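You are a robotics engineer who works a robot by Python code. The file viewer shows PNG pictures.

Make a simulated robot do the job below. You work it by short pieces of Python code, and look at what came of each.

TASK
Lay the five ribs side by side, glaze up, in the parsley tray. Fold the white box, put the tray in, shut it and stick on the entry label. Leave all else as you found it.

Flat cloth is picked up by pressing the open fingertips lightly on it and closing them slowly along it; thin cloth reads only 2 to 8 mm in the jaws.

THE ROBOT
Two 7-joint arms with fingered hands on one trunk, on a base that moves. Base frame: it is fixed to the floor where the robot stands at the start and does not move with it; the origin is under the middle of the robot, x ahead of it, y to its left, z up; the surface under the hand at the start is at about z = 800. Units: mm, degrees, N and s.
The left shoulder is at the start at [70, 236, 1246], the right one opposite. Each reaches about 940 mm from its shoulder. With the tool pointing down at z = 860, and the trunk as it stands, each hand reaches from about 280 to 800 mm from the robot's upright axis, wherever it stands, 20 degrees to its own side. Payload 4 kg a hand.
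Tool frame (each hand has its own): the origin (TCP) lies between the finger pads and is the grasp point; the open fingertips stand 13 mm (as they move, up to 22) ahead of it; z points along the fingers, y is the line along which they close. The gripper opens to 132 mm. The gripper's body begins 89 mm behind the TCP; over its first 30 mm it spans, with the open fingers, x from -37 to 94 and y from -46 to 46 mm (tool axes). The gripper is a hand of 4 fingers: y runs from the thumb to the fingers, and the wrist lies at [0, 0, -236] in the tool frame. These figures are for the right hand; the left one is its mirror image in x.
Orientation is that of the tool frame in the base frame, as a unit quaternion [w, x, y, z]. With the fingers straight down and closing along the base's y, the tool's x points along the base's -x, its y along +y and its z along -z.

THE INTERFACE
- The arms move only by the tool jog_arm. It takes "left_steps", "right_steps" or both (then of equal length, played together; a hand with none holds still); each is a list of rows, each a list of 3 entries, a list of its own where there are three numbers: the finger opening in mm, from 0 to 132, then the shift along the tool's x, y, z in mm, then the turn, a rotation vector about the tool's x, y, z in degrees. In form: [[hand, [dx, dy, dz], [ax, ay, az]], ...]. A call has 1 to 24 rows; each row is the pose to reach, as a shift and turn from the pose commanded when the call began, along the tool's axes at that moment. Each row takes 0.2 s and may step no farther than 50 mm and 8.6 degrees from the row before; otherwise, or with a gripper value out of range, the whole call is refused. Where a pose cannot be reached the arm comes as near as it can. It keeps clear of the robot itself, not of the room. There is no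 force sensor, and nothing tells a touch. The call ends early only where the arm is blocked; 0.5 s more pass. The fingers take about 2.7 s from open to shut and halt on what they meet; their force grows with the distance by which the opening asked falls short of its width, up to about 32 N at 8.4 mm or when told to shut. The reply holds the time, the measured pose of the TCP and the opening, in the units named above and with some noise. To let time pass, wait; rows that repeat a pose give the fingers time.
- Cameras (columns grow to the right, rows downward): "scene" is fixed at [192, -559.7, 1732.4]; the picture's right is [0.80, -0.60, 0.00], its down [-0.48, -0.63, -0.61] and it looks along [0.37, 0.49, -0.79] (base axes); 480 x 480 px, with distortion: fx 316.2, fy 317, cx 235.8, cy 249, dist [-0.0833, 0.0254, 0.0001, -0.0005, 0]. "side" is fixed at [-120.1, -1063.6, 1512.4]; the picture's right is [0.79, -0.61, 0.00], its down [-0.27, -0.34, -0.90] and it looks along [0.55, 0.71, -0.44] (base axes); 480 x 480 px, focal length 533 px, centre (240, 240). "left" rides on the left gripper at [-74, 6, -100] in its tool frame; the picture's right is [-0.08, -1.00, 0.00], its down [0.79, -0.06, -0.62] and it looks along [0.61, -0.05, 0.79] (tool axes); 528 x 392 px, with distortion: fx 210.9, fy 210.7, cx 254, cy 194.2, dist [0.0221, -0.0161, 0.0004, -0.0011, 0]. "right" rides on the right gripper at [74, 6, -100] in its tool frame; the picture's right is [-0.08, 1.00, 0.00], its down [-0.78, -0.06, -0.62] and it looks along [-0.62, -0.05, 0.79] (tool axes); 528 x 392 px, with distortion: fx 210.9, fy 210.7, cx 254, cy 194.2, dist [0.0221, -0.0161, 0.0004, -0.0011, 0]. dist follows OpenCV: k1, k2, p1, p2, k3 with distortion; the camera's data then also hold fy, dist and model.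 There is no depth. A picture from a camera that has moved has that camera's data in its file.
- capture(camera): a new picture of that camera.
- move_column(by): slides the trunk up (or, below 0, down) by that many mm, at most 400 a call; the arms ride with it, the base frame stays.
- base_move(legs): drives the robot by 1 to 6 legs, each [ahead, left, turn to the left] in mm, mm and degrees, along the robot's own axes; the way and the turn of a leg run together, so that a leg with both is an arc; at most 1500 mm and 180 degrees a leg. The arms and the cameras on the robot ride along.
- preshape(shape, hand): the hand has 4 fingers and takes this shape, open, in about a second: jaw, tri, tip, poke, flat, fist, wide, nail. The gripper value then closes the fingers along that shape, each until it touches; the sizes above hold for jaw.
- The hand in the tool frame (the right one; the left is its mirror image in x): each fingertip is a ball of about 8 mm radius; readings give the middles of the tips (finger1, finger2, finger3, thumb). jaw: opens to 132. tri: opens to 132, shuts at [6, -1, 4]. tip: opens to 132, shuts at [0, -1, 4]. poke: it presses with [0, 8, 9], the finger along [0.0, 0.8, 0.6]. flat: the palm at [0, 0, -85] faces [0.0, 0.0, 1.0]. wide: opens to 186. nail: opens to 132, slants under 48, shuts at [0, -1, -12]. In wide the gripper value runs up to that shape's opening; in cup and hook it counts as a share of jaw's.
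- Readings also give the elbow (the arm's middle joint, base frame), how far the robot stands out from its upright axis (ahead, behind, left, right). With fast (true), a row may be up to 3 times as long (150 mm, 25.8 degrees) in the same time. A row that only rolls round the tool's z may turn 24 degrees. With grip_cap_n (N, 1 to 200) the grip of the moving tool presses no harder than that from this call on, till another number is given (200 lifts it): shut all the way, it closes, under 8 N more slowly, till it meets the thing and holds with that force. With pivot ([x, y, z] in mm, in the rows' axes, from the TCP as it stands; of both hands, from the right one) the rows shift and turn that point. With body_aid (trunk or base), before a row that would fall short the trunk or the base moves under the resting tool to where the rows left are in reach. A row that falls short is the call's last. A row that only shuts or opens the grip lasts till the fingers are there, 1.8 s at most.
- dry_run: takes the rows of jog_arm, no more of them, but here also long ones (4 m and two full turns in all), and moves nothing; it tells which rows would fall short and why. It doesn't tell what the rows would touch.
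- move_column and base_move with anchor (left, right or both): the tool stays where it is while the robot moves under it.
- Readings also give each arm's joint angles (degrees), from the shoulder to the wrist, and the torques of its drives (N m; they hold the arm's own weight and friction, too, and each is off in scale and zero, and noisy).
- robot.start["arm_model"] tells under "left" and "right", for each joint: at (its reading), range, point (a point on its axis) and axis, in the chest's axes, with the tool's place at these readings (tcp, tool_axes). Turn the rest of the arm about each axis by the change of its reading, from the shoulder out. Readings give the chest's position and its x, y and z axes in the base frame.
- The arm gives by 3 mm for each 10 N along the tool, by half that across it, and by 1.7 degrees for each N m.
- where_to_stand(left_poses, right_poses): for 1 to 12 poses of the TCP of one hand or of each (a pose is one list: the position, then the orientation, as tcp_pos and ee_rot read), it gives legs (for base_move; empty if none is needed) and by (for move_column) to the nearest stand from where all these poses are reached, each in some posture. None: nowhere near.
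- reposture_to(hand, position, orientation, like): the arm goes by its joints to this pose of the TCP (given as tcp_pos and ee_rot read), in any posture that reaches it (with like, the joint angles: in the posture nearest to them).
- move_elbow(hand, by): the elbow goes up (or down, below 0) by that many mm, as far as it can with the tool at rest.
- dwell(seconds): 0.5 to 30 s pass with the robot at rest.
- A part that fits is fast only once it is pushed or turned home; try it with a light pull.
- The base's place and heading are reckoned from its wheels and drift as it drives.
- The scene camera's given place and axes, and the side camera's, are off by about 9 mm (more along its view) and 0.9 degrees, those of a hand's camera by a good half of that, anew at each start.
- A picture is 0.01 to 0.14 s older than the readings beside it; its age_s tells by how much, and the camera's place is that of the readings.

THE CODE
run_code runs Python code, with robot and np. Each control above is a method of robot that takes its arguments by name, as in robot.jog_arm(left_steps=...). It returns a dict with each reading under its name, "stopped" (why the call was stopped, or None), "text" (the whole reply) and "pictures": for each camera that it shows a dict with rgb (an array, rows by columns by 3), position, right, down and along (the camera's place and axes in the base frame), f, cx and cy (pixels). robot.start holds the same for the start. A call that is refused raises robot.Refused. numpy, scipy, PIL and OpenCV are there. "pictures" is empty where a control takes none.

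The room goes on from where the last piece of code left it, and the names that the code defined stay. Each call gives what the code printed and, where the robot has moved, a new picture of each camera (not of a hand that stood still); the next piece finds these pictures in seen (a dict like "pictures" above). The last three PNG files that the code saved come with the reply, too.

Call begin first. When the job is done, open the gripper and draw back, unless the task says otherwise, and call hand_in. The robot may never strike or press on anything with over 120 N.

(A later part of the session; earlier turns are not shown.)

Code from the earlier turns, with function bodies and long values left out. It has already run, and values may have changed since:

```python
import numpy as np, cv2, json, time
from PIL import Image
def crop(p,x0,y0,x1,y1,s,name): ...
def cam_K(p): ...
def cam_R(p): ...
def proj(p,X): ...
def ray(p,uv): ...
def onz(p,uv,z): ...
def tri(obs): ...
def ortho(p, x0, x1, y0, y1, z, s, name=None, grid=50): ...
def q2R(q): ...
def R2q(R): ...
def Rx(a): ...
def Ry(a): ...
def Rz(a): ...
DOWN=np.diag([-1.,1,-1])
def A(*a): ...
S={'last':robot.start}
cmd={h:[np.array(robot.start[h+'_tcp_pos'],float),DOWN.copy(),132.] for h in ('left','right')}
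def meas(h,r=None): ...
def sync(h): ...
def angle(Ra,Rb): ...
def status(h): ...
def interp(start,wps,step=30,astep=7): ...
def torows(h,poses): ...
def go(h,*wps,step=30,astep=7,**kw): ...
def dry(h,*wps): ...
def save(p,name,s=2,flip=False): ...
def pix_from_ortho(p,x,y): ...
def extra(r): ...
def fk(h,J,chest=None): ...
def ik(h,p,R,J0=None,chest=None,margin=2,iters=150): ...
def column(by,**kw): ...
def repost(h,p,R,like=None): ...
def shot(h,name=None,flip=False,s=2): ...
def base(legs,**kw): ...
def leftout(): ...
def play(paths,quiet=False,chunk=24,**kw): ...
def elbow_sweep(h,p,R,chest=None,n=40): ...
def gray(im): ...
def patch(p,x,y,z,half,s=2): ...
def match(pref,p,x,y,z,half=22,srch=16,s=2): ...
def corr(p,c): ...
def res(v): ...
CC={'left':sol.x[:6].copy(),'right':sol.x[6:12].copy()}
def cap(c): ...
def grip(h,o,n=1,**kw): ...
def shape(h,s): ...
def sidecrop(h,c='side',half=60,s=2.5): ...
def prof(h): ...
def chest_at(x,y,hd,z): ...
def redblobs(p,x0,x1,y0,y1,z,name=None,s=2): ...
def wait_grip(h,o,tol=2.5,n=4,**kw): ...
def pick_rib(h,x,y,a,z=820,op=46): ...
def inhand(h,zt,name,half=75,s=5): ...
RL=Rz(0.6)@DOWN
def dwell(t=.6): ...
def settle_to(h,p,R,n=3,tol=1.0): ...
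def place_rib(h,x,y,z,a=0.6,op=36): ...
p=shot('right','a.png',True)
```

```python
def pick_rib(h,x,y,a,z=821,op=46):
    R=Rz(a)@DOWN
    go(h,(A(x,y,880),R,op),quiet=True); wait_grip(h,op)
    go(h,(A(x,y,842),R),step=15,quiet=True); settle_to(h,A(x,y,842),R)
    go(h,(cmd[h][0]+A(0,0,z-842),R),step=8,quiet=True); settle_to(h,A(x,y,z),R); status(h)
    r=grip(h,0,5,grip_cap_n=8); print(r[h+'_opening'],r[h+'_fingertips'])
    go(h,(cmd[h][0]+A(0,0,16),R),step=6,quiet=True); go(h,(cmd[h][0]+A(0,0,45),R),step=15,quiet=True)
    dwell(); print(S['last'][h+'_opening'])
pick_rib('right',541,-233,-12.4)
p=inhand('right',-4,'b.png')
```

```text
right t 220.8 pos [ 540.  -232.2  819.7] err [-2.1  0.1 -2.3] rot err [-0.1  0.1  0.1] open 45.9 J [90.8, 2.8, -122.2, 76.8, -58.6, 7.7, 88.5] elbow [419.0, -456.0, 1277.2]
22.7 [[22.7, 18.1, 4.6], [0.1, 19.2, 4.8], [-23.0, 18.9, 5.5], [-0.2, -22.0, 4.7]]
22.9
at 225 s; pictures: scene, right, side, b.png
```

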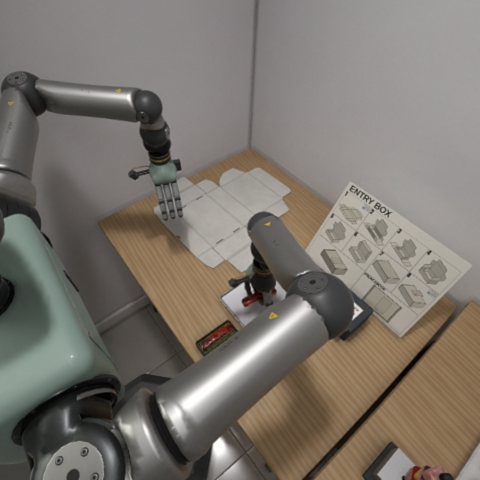

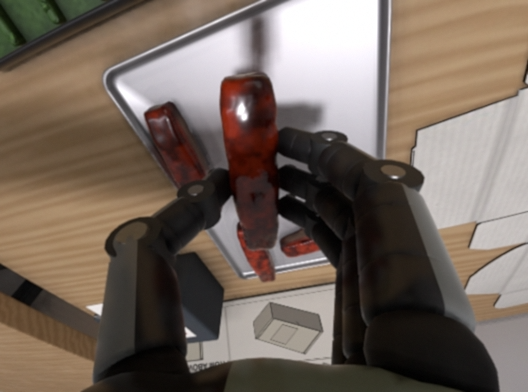

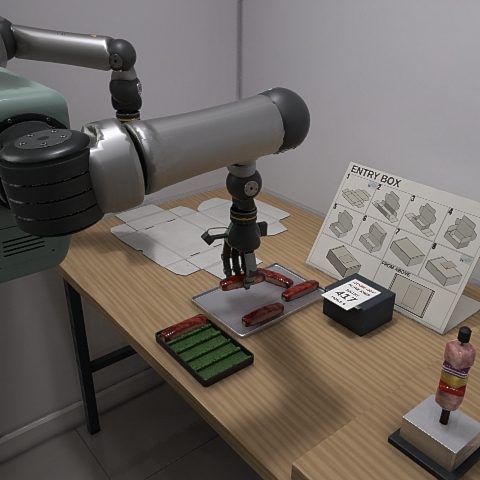

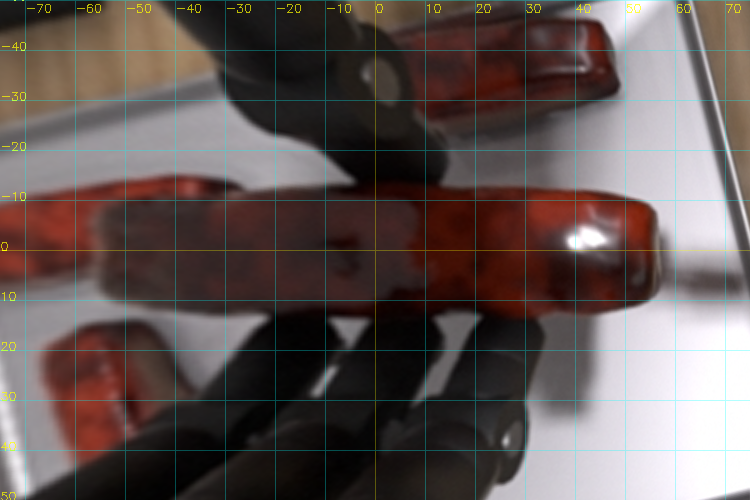

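```python
place_rib('right',377,-311,835,a=0.7)
def look_tray():
    go('right',(A(400,-311,930),Ry(10)@DOWN,110),quiet=True); dwell(1)
    p=shot('right'); ortho(p,280,480,-450,-200,822,4,'b.png',10); return p
p=look_tray()
go('right',(A(560,-280,930),Ry(15)@DOWN),quiet=True); dwell(); p=shot('right'); ortho(p,440,780,-340,-100,821,3,'c.png',10)
```

```text
right t 235.2 pos [ 376.6 -310.7  836.2] err [-3.1 -0.7  0.3] rot err [-0.2  0.2 -0.2] open 22.8 J [95.0, 18.6, -124.2, 118.7, -58.8, -10.6, 95.2] elbow [410.3, -550.3, 1299.2]
36.0
at 243 s; pictures: scene, right, side, b.png, c.png
```

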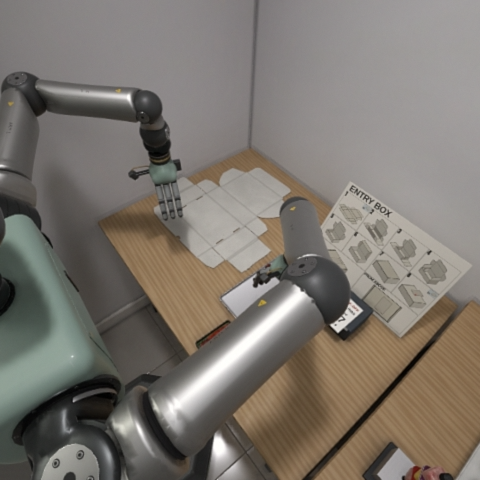

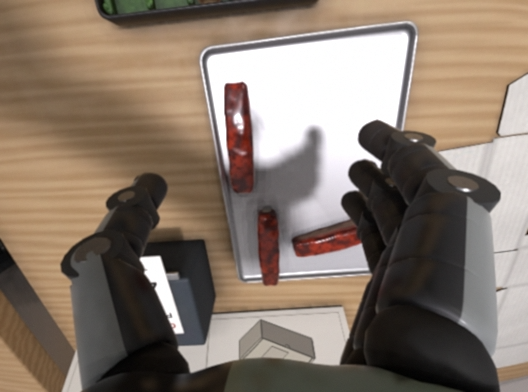

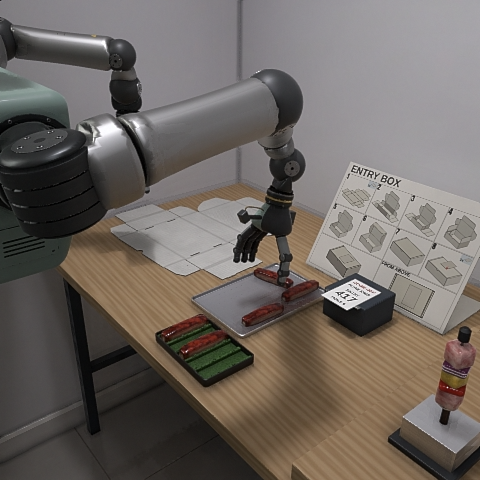

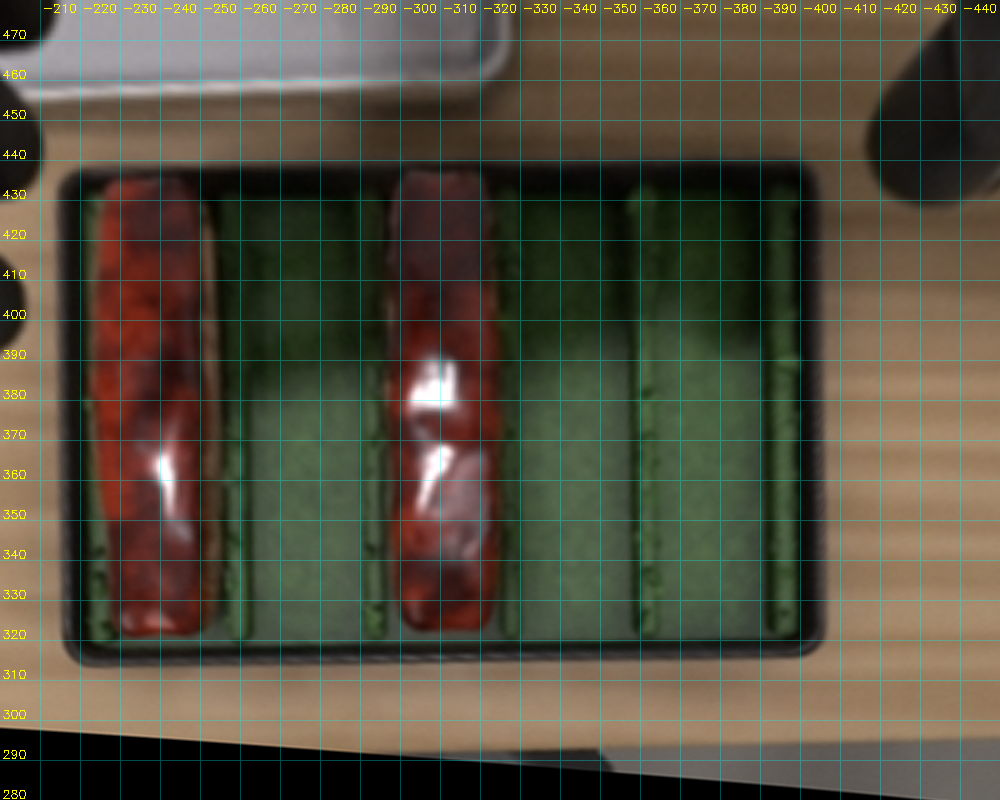

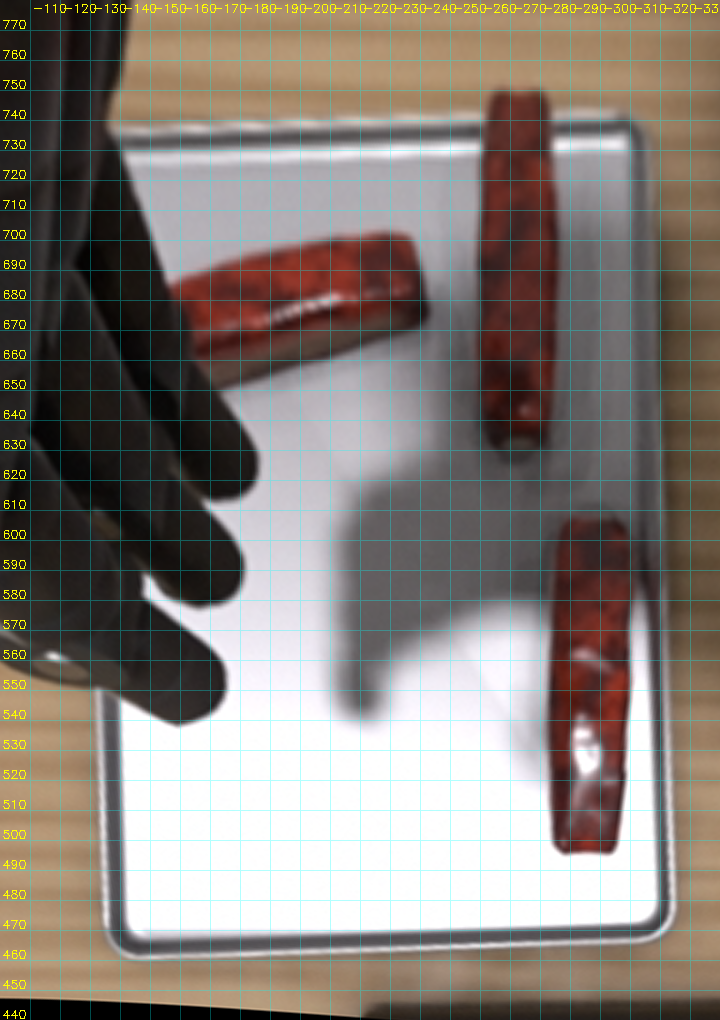

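```python
pick_rib('right',551.5,-296.5,-1.3,z=822.5,op=40)
p=inhand('right',-2,'b.png')
```

```text
right t 253.1 pos [ 552.  -296.6  824.4] err [-0.8  0.4  4.2] rot err [-0.3 -0.1 -0.3] open 39.4 J [93.2, 10.3, -125.6, 81.2, -55.8, 8.0, 74.0] elbow [417.3, -498.8, 1293.2]
27.0 [[22.6, 16.8, 5.0], [0.2, 16.1, 4.8], [-22.7, 15.6, 5.5], [0.7, -25.6, 3.1]]
8.8
at 258 s; pictures: scene, right, side, b.png
```

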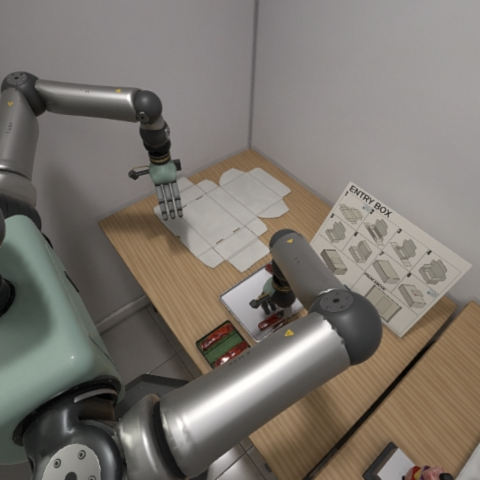

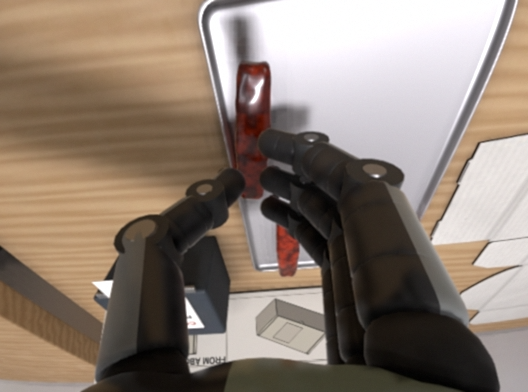

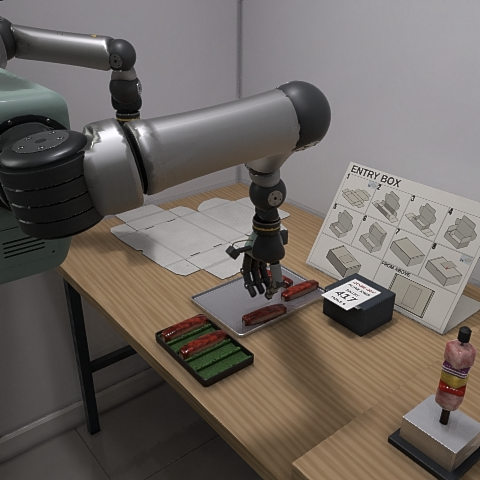

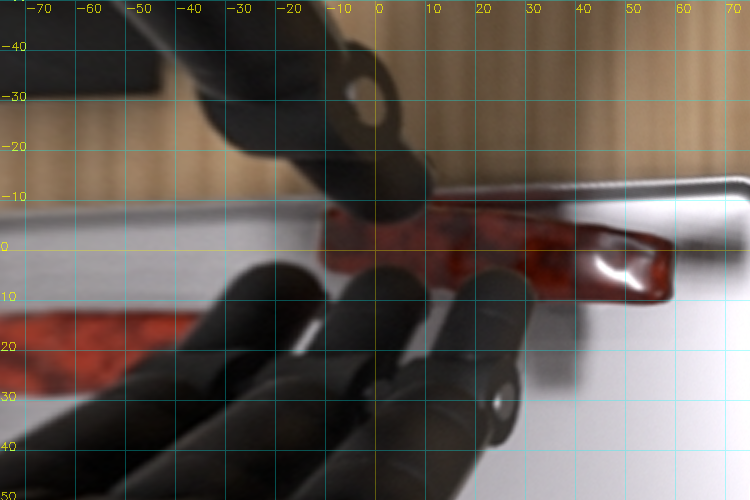

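```python
go('right',(A(560,-290,930),Ry(15)@DOWN,120),quiet=True); dwell(1.5); p=shot('right','a.png',True); ortho(p,440,780,-340,-100,821,3,'c.png',10)
```

```text
at 261 s; pictures: scene, right, side, a.png, c.png
```

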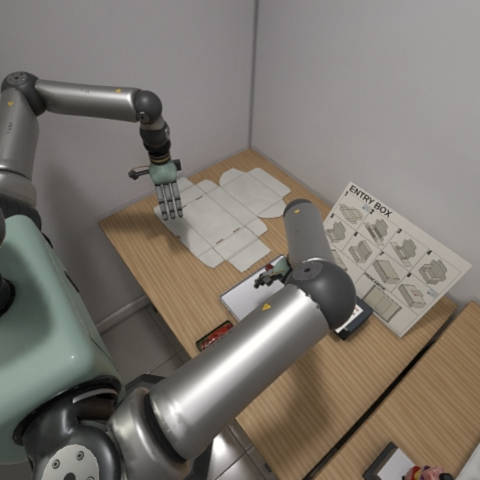

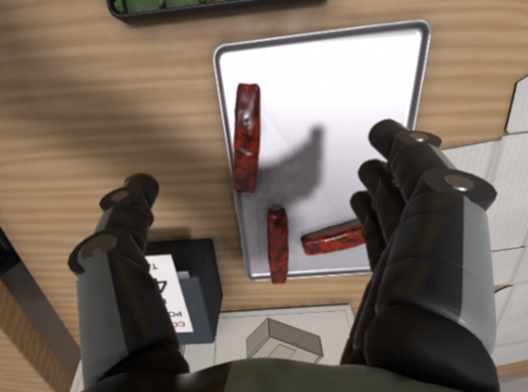

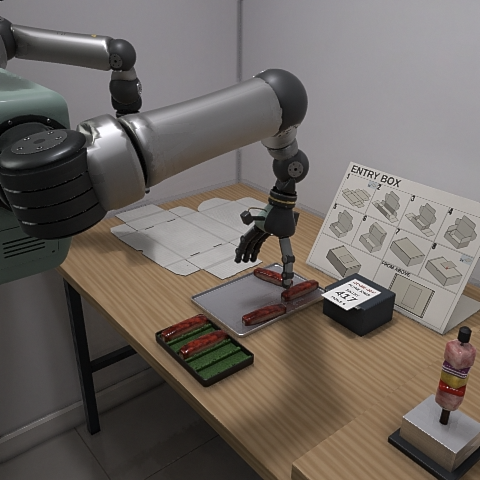

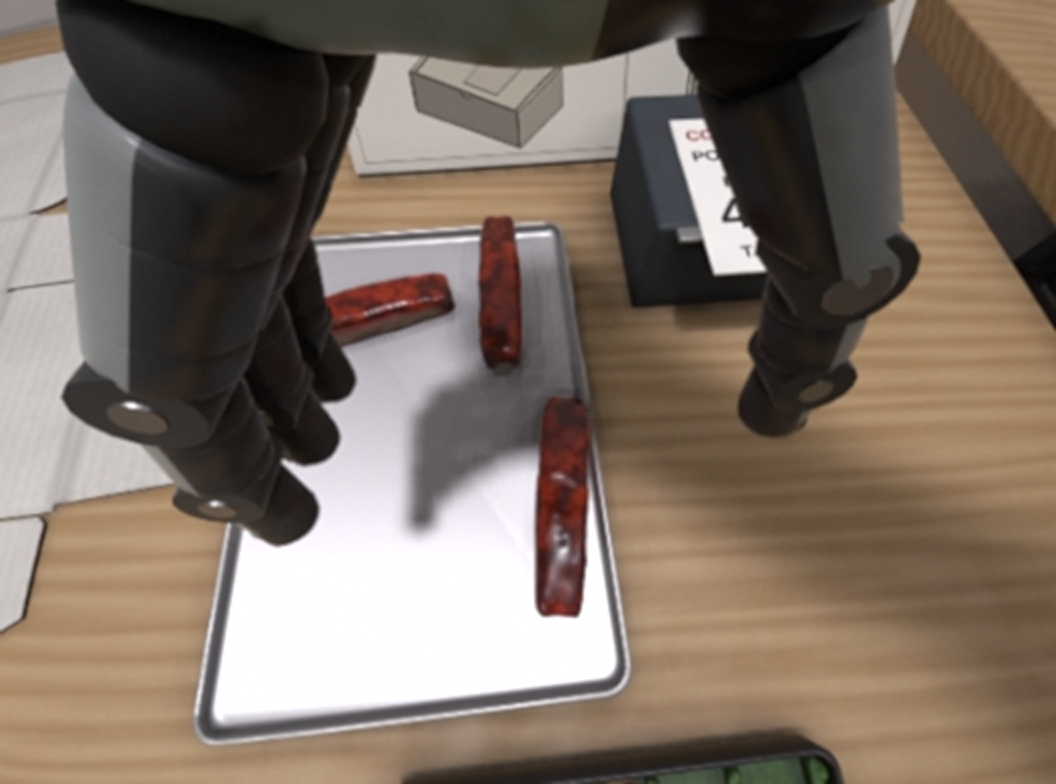

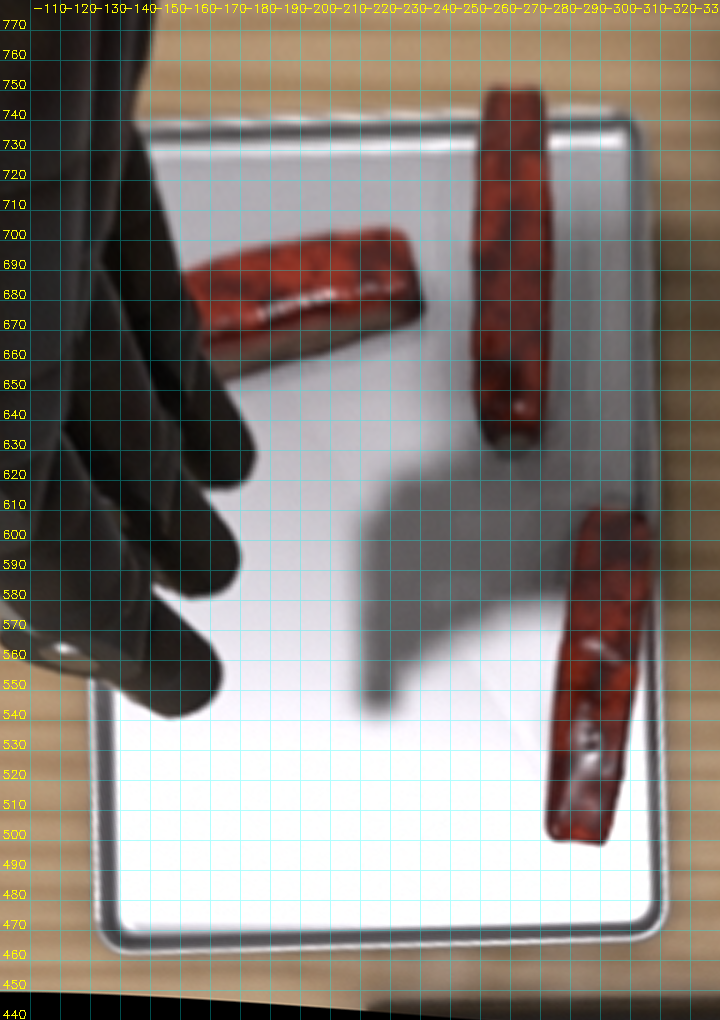

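```python
pick_rib('right',691,-271.5,0,z=819,op=42)
p=inhand('right',-4,'b.png')
```

```text
NOTE ['right hand out of reach, approached as far as the arm can: row 1 (row 1: joint 3 at its end (1 is at the shoulder); short by 3.0 mm and 0.0 degrees)']
STOPPED None
right t 265.2 pos [ 688.5 -272.6  840.2] err [-4.5 -1.9 -3.2] rot err [ 0.   0.2 -0.1] open 42.9 J [84.0, -14.7, -145.4, 23.0, -55.1, 44.5, 55.5] elbow [399.5, -355.8, 1228.7]
Traceback (most recent call last):
  File "code32", line 5, in pick_rib
    go(h,(A(x,y,842),R),step=15,quiet=True); settle_to(h,A(x,y,842),R)
                                             ~~~~~~~~~^^^^^^^^^^^^^^^^
  File "code31", line 8, in settle_to
    go(h,(cmd[h][0]+np.clip(e*.8,-4,4),R),quiet=True)
    ~~^^^^^^^^^^^^^^^^^^^^^^^^^^^^^^^^^^^^^^^^^^^^^^^
  File "code3", line 47, in go
    def go(h,*wps,step=30,astep=7,**kw): return play({h:interp(cmd[h],wps,step,astep)},**kw)
                                                ~~~~^^^^^^^^^^^^^^^^^^^^^^^^^^^^^^^^^^^^^^^^
  File "code11", line 30, in play
    raise RuntimeError('stopped')
RuntimeError: stopped
at 265 s; pictures: scene, right, side
```

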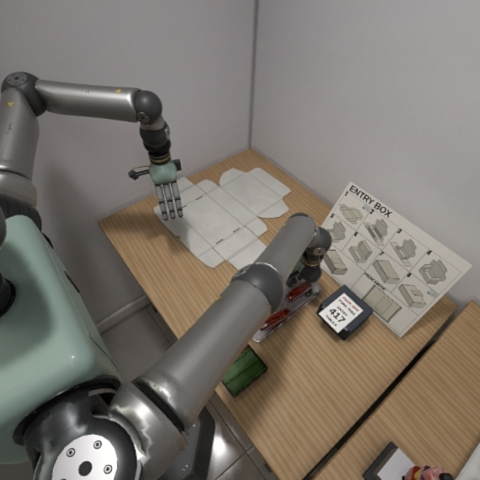

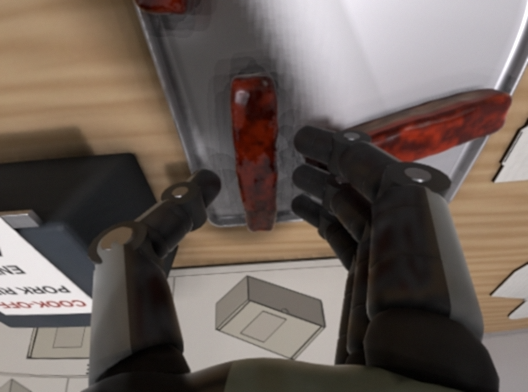

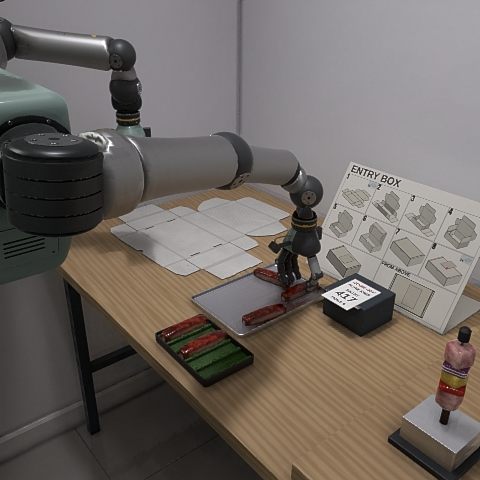

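```python
go('right',(A(670,-272,880),DOWN),(A(560,-230,930),Ry(10)@DOWN,120))
base([[50,0,0]])
go('right',(A(630,-230,930),Ry(15)@DOWN,120),quiet=True); dwell(1); p=shot('right','a.png',True); ortho(p,440,780,-340,-100,821,3,'c.png',10)
```

```text
right t 267.8 pos [ 558.4 -228.8  932. ] err [-1.6  1.2  2. ] rot err [ 0.2 -0.1 -0. ] open 120.4 J [99.1, 0.1, -116.9, 66.3, -72.4, 27.9, 66.1] elbow [414.7, -434.6, 1327.3]
[] None [49.9, -227.5, 0.2] [656.0, 288.0, 615.0, 302.0]
at 271 s; pictures: scene, right, left, side, a.png, c.png
```

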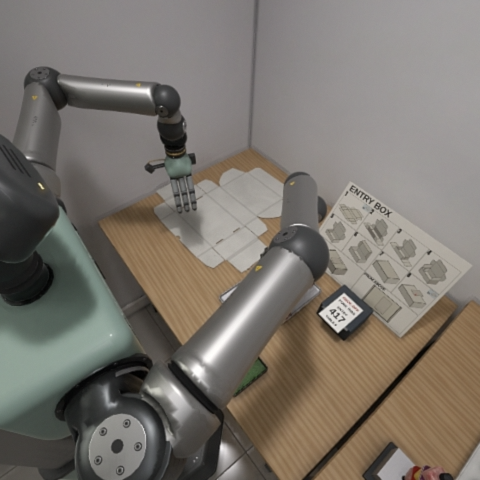

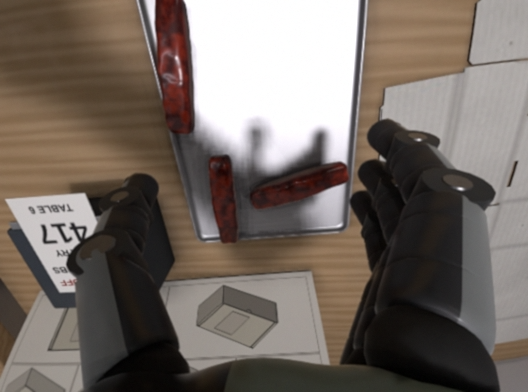

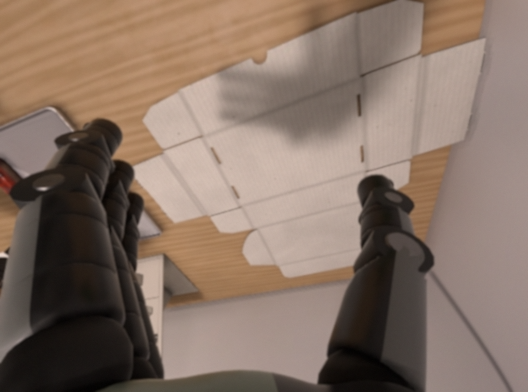

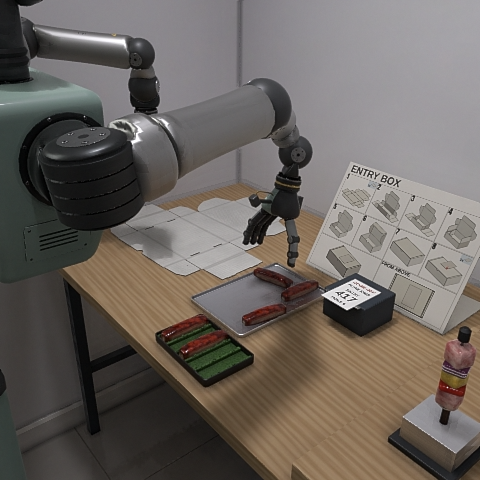

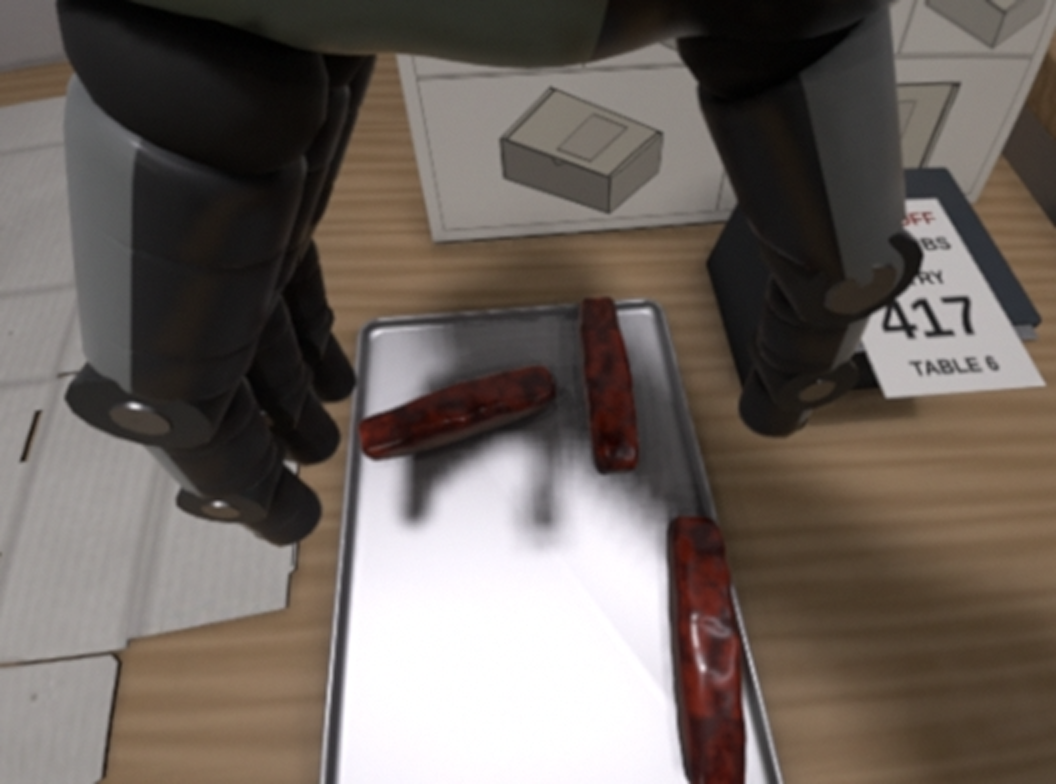

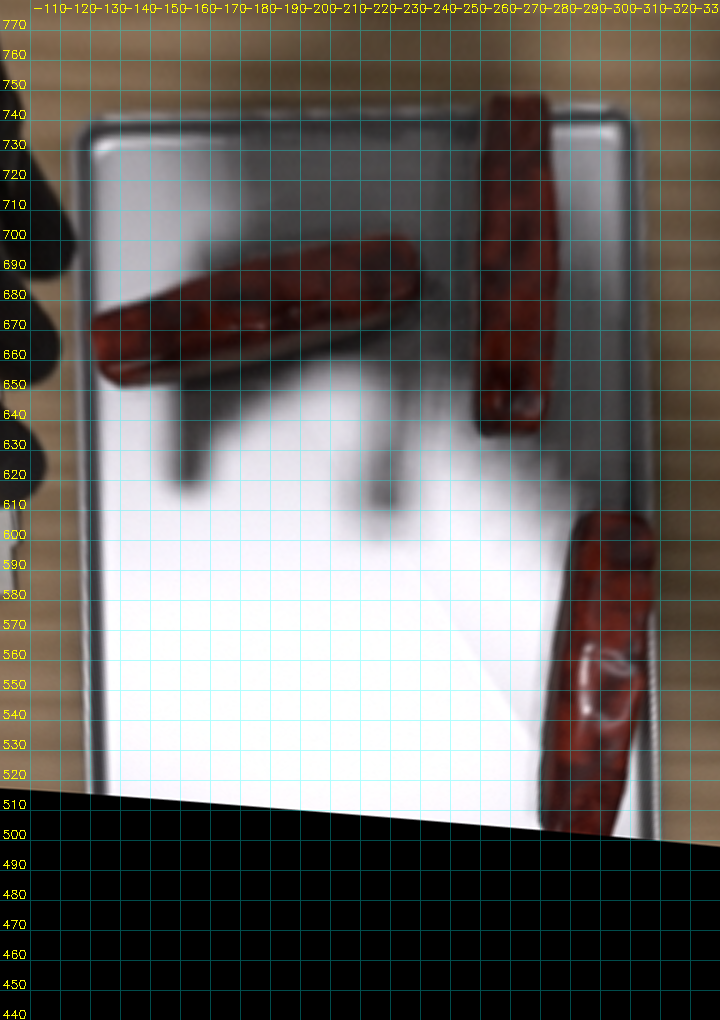

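```python
go('right',(A(660,-190,920),Rz(103.4)@DOWN,46),quiet=True)
pick_rib('right',678.5,-185.5,103.4,z=820,op=46)
p=inhand('right',-4,'b.png')
```

```text
right t 280.0 pos [ 678.6 -185.8  820.4] err [ 1.2  1.5 -0.2] rot err [0.2 0.  0.1] open 46.3 J [85.5, -17.0, -134.0, 36.5, -57.3, 29.9, -39.2] elbow [444.3, -339.0, 1243.2]
23.8 [[23.3, 18.1, 5.2], [-0.4, 18.9, 5.0], [-23.2, 19.1, 5.1], [0.5, -22.4, 3.5]]
23.7
at 285 s; pictures: scene, right, side, b.png
```

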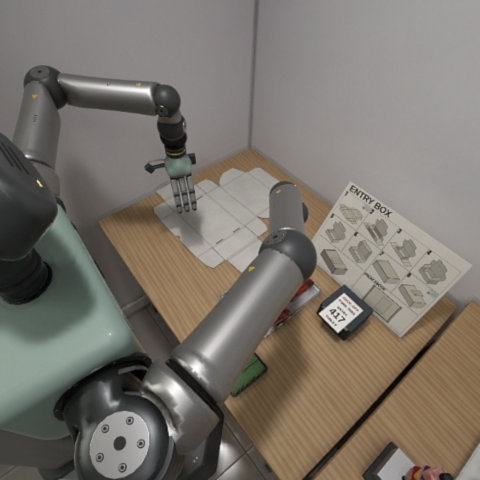

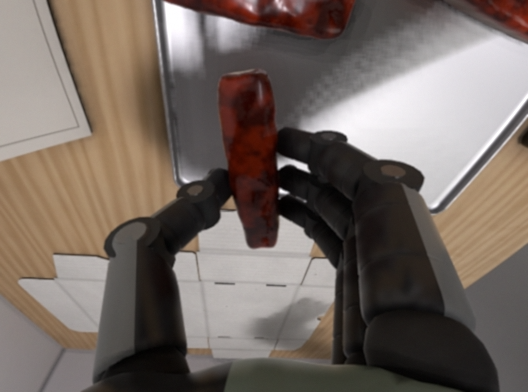

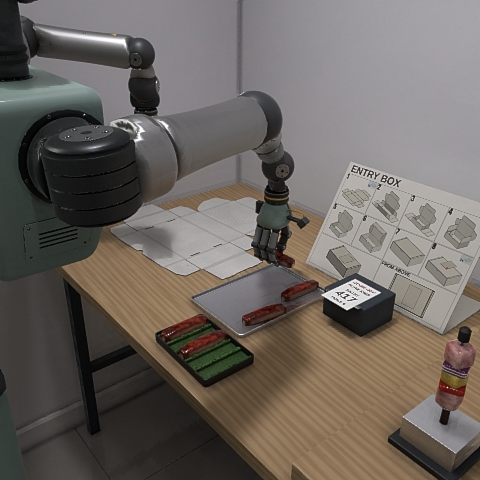

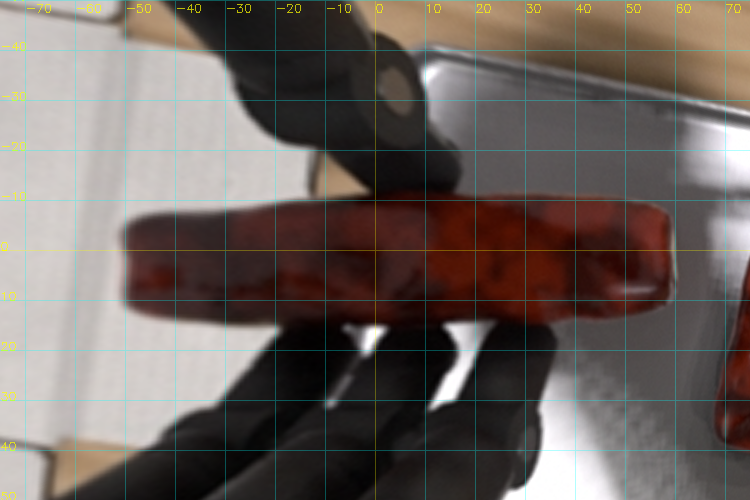

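```python
def inhand(h,zt,name,half=75,s=5):
    r=robot.capture(camera=h); p=corr(r['pictures'][h],CC[h]); c,R=meas(h,r)
    xs=np.arange(-half,half,1/s); ys=np.arange(-50,50,1/s); Y,X=np.meshgrid(ys,xs,indexing='ij')
    W=c+X[...,None]*R[:,0]+Y[...,None]*R[:,1]+zt*R[:,2]; uv=proj(p,W).astype(np.float32)
    im=cv2.remap(p['rgb'],uv[...,0],uv[...,1],cv2.INTER_CUBIC); ov=im.copy()
    for x in range(-70,71,10): cv2.line(ov,(int((x+half)*s),0),(int((x+half)*s),999),(0,255,255) if x else (255,255,0),1); cv2.putText(im,str(x),(int((x+half)*s),12),0,.4,(255,255,0),1)
    for y in range(-50,51,10): cv2.line(ov,(0,int((y+50)*s)),(1999,int((y+50)*s)),(0,255,255) if y else (255,255,0),1); cv2.putText(im,str(y),(0,int((y+50)*s)),0,.4,(255,255,0),1)
    Image.fromarray(cv2.addWeighted(ov,.3,im,.7,0)).save(name); return p
go('right',(A(560,-230,890),Rz(60)@DOWN),(A(378,-379,890),Rz(.7)@DOWN),step=20); dwell()
p=inhand('right',-4,'a.png'); ortho(p,280,480,-450,-200,820,4,'b.png',10)
```

```text
right t 289.6 pos [ 377.6 -380.2  889.8] err [-0.4 -1.2 -0.2] rot err [ 0.2 -0.1 -0.1] open 23.7 J [95.7, 35.2, -117.0, 136.5, -69.7, -13.8, 97.1] elbow [423.4, -642.0, 1304.0]
Traceback (most recent call last):
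  File "code39", line 11, in <module>
    p=inhand('right',-4,'a.png'); ortho(p,280,480,-450,-200,820,4,'b.png',10)
  File "code39", line 3, in inhand
    r=robot.capture(camera=h); p=corr(r['pictures'][h],CC[h]); c,R=meas(h,r)
                                                                   ~~~~^^^^^
  File "code3", line 13, in meas
    r=r or S['last']; return np.array(r[h+'_tcp_pos'],float),q2R(r[h+'_ee_rot'])
                                      ~^^^^^^^^^^^^^^
KeyError: 'right_tcp_pos'
at 290 s; pictures: scene, right, side
```

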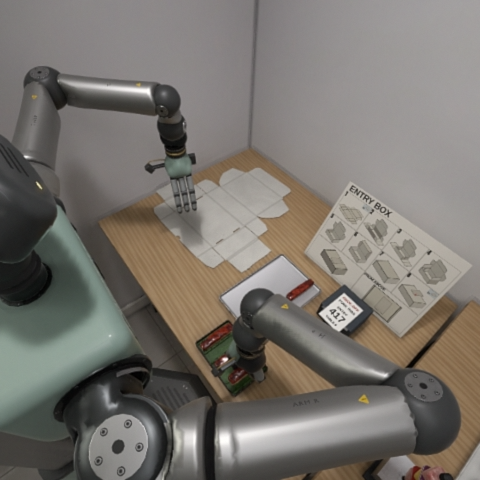

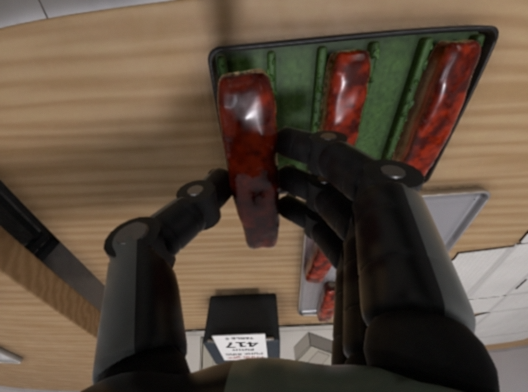

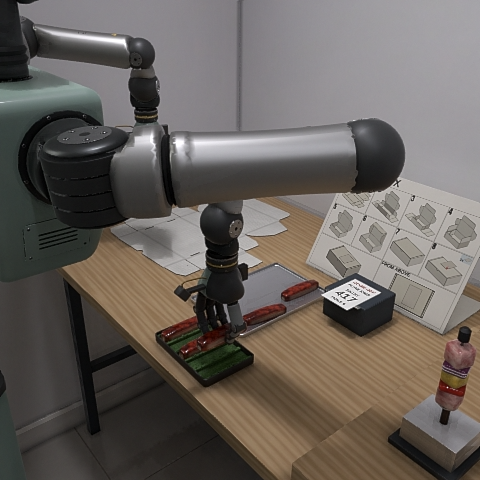

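```python
CAMT={}
for h in ('left','right'):
    p=robot.start['pictures'][h]; c,R=meas(h,robot.start); CAMT[h]=(A(-74 if h=='left' else 74,6,-100),R.T@cam_R(p).T)
    print(R.T@(p['position']-c),CAMT[h][1].T.round(3))
def cap(c):
    p=robot.capture(camera=c)['pictures'][c]; q=corr(p,CC[c])
    if c in CAMT:
        R=cam_R(p).T@CAMT[c][1].T; q['Rtool']=R; q['ptool']=p['position']-R@CAMT[c][0]
    return q
def inhand(h,zt,name,half=75,s=5):
    p=cap(h); c,R=p['ptool'],p['Rtool']
    xs=np.arange(-half,half,1/s); ys=np.arange(-50,50,1/s); Y,X=np.meshgrid(ys,xs,indexing='ij')
    W=c+X[...,None]*R[:,0]+Y[...,None]*R[:,1]+zt*R[:,2]; uv=proj(p,W).astype(np.float32)
    im=cv2.remap(p['rgb'],uv[...,0],uv[...,1],cv2.INTER_CUBIC); ov=im.copy()
    for x in range(-70,71,10): cv2.line(ov,(int((x+half)*s),0),(int((x+half)*s),999),(0,255,255) if x else (255,255,0),1); cv2.putText(im,str(x),(int((x+half)*s),12),0,.4,(255,255,0),1)
    for y in range(-50,51,10): cv2.line(ov,(0,int((y+50)*s)),(1999,int((y+50)*s)),(0,255,255) if y else (255,255,0),1); cv2.putText(im,str(y),(0,int((y+50)*s)),0,.4,(255,255,0),1)
    Image.fromarray(cv2.addWeighted(ov,.3,im,.7,0)).save(name); return p
p=inhand('right',-4,'a.png'); ortho(p,280,480,-450,-200,820,4,'b.png',10); print(p['ptool'])
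```

```text
[ -73.798865      6.501135   -100.63499773] [[-0.076 -0.997 -0.001]
 [ 0.786 -0.059 -0.616]
 [ 0.614 -0.048  0.788]]
[ 72.99704621   4.09704621 -98.44620591] [[-0.075  0.997  0.001]
 [-0.785 -0.058 -0.617]
 [-0.616 -0.047  0.787]]
[ 379.19116423 -380.32281421  889.04155656]
at 290 s; pictures: a.png, b.png
```

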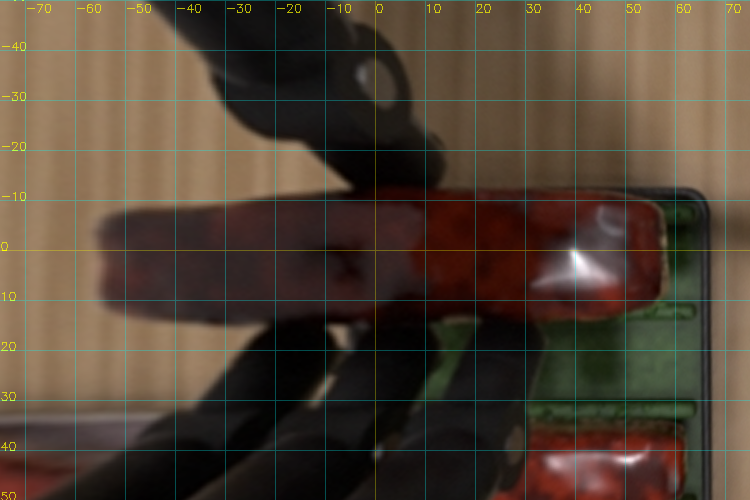

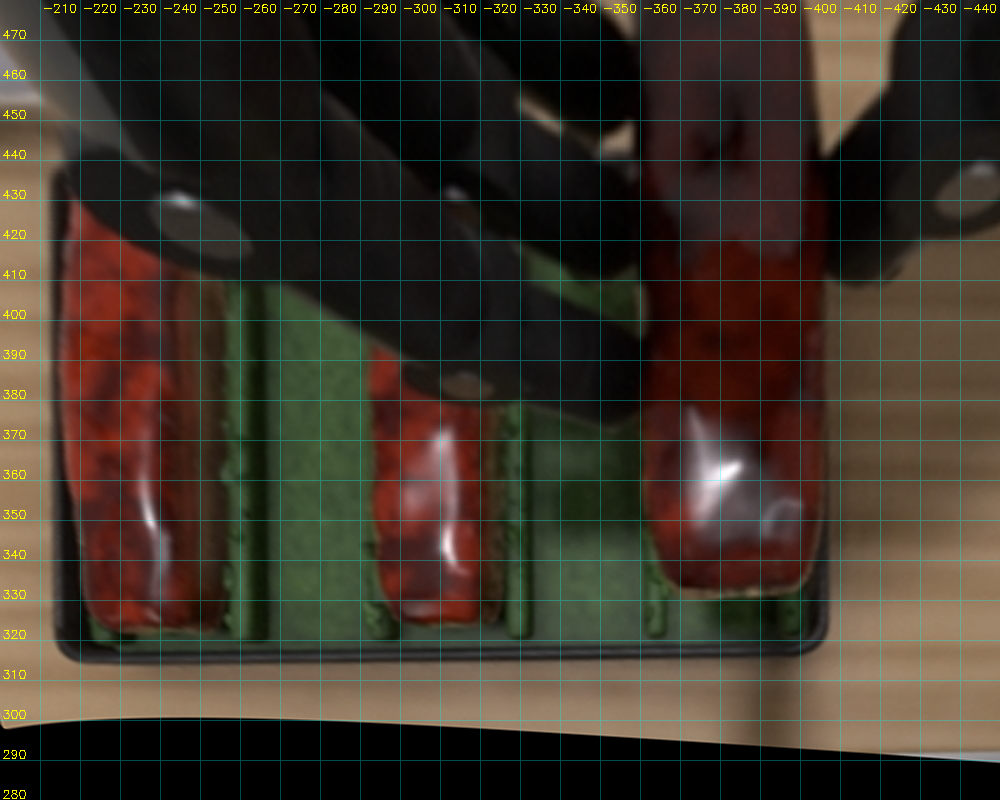

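```python
place_rib('right',379.5,-381.5,838,a=0.7,op=34)
p=look_tray()
pick_rib('right',690.5,-271.5,-0.5,z=820,op=44)
p=inhand('right',-4,'a.png')
```

```text
right t 296.8 pos [ 378.7 -381.5  837.7] err [ 0.5  0.2 -1.9] rot err [ 0.1 -0.1 -0.1] open 23.7 J [88.7, 34.7, -119.9, 130.6, -66.3, -20.5, 91.3] elbow [421.1, -641.2, 1265.5]
31.8
right t 312.1 pos [ 690.5 -271.   820.5] err [0.2 0.3 0.1] rot err [-0.  -0.   0.3] open 44.9 J [86.8, -3.0, -125.6, 47.3, -60.0, 20.4, 57.1] elbow [464.3, -419.2, 1254.5]
22.8 [[23.3, 18.3, 4.9], [-0.4, 18.0, 5.1], [-23.1, 18.3, 5.6], [0.5, -22.6, 3.4]]
22.4
at 317 s; pictures: scene, right, side, b.png, a.png
```

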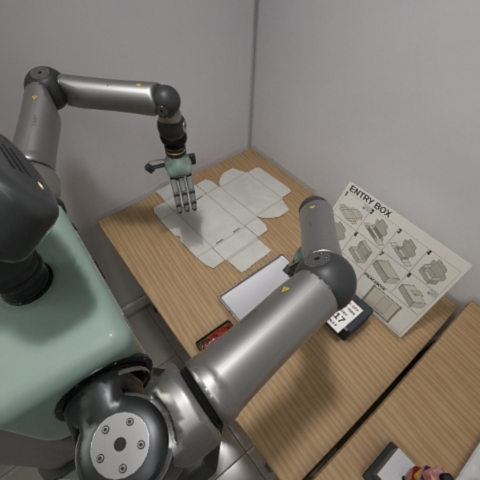

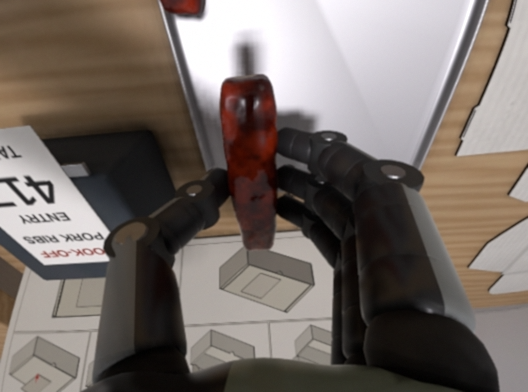

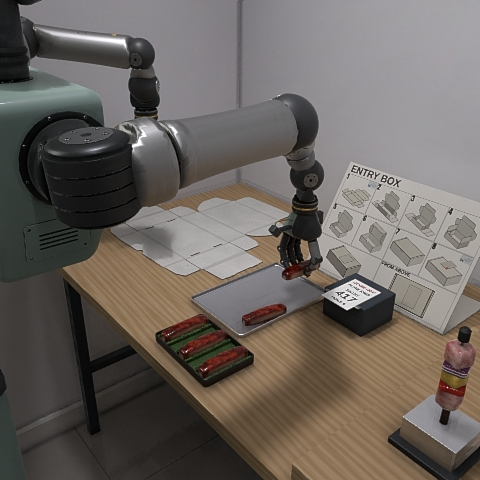

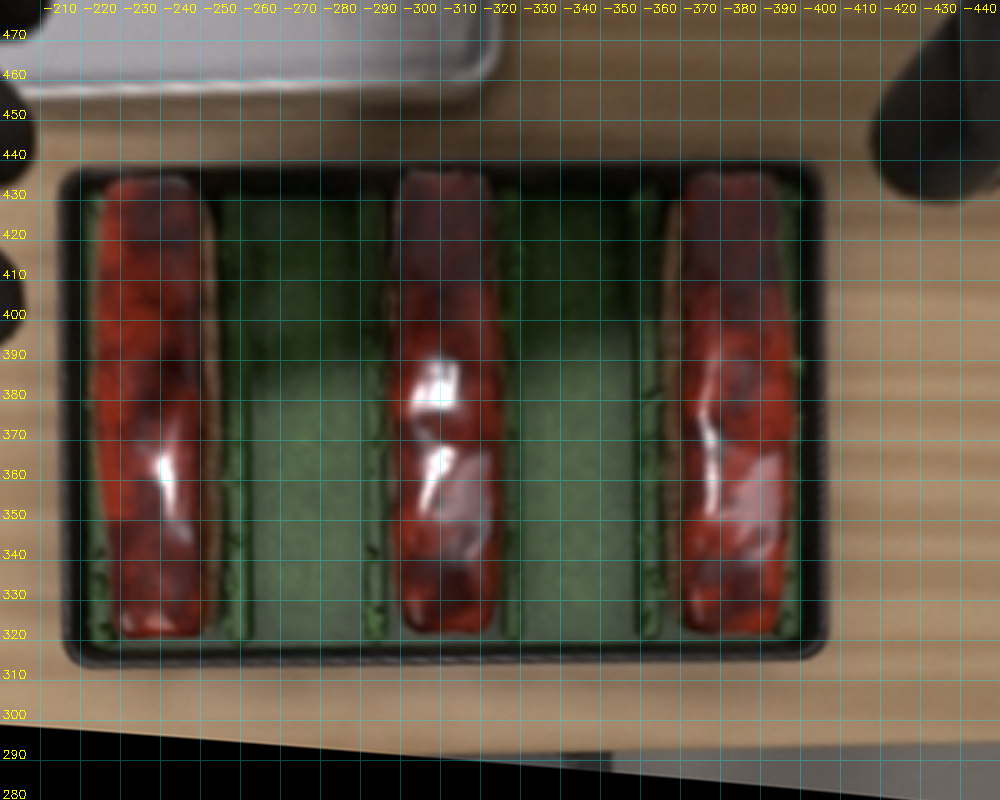

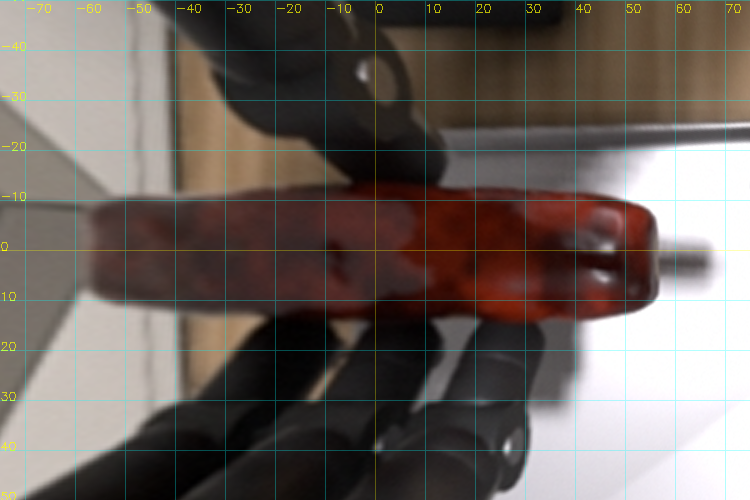

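```python
place_rib('right',377.5,-276.5,846,a=0.7,op=34)
p=look_tray()
go('right',(A(560,-300,930),Ry(15)@DOWN,120),quiet=True); dwell(1.); p=shot('right','a.png',True); ortho(p,440,780,-340,-100,821,3,'c.png',10)
```

```text
right t 327.0 pos [ 377.  -276.3  845.7] err [ 0.1  1.2 -0.9] rot err [ 0.1  0.1 -0. ] open 22.5 J [91.3, 13.7, -118.4, 124.0, -65.3, -14.3, 106.1] elbow [463.7, -517.8, 1277.6]
34.6
at 335 s; pictures: scene, right, side, b.png, a.png, c.png
```

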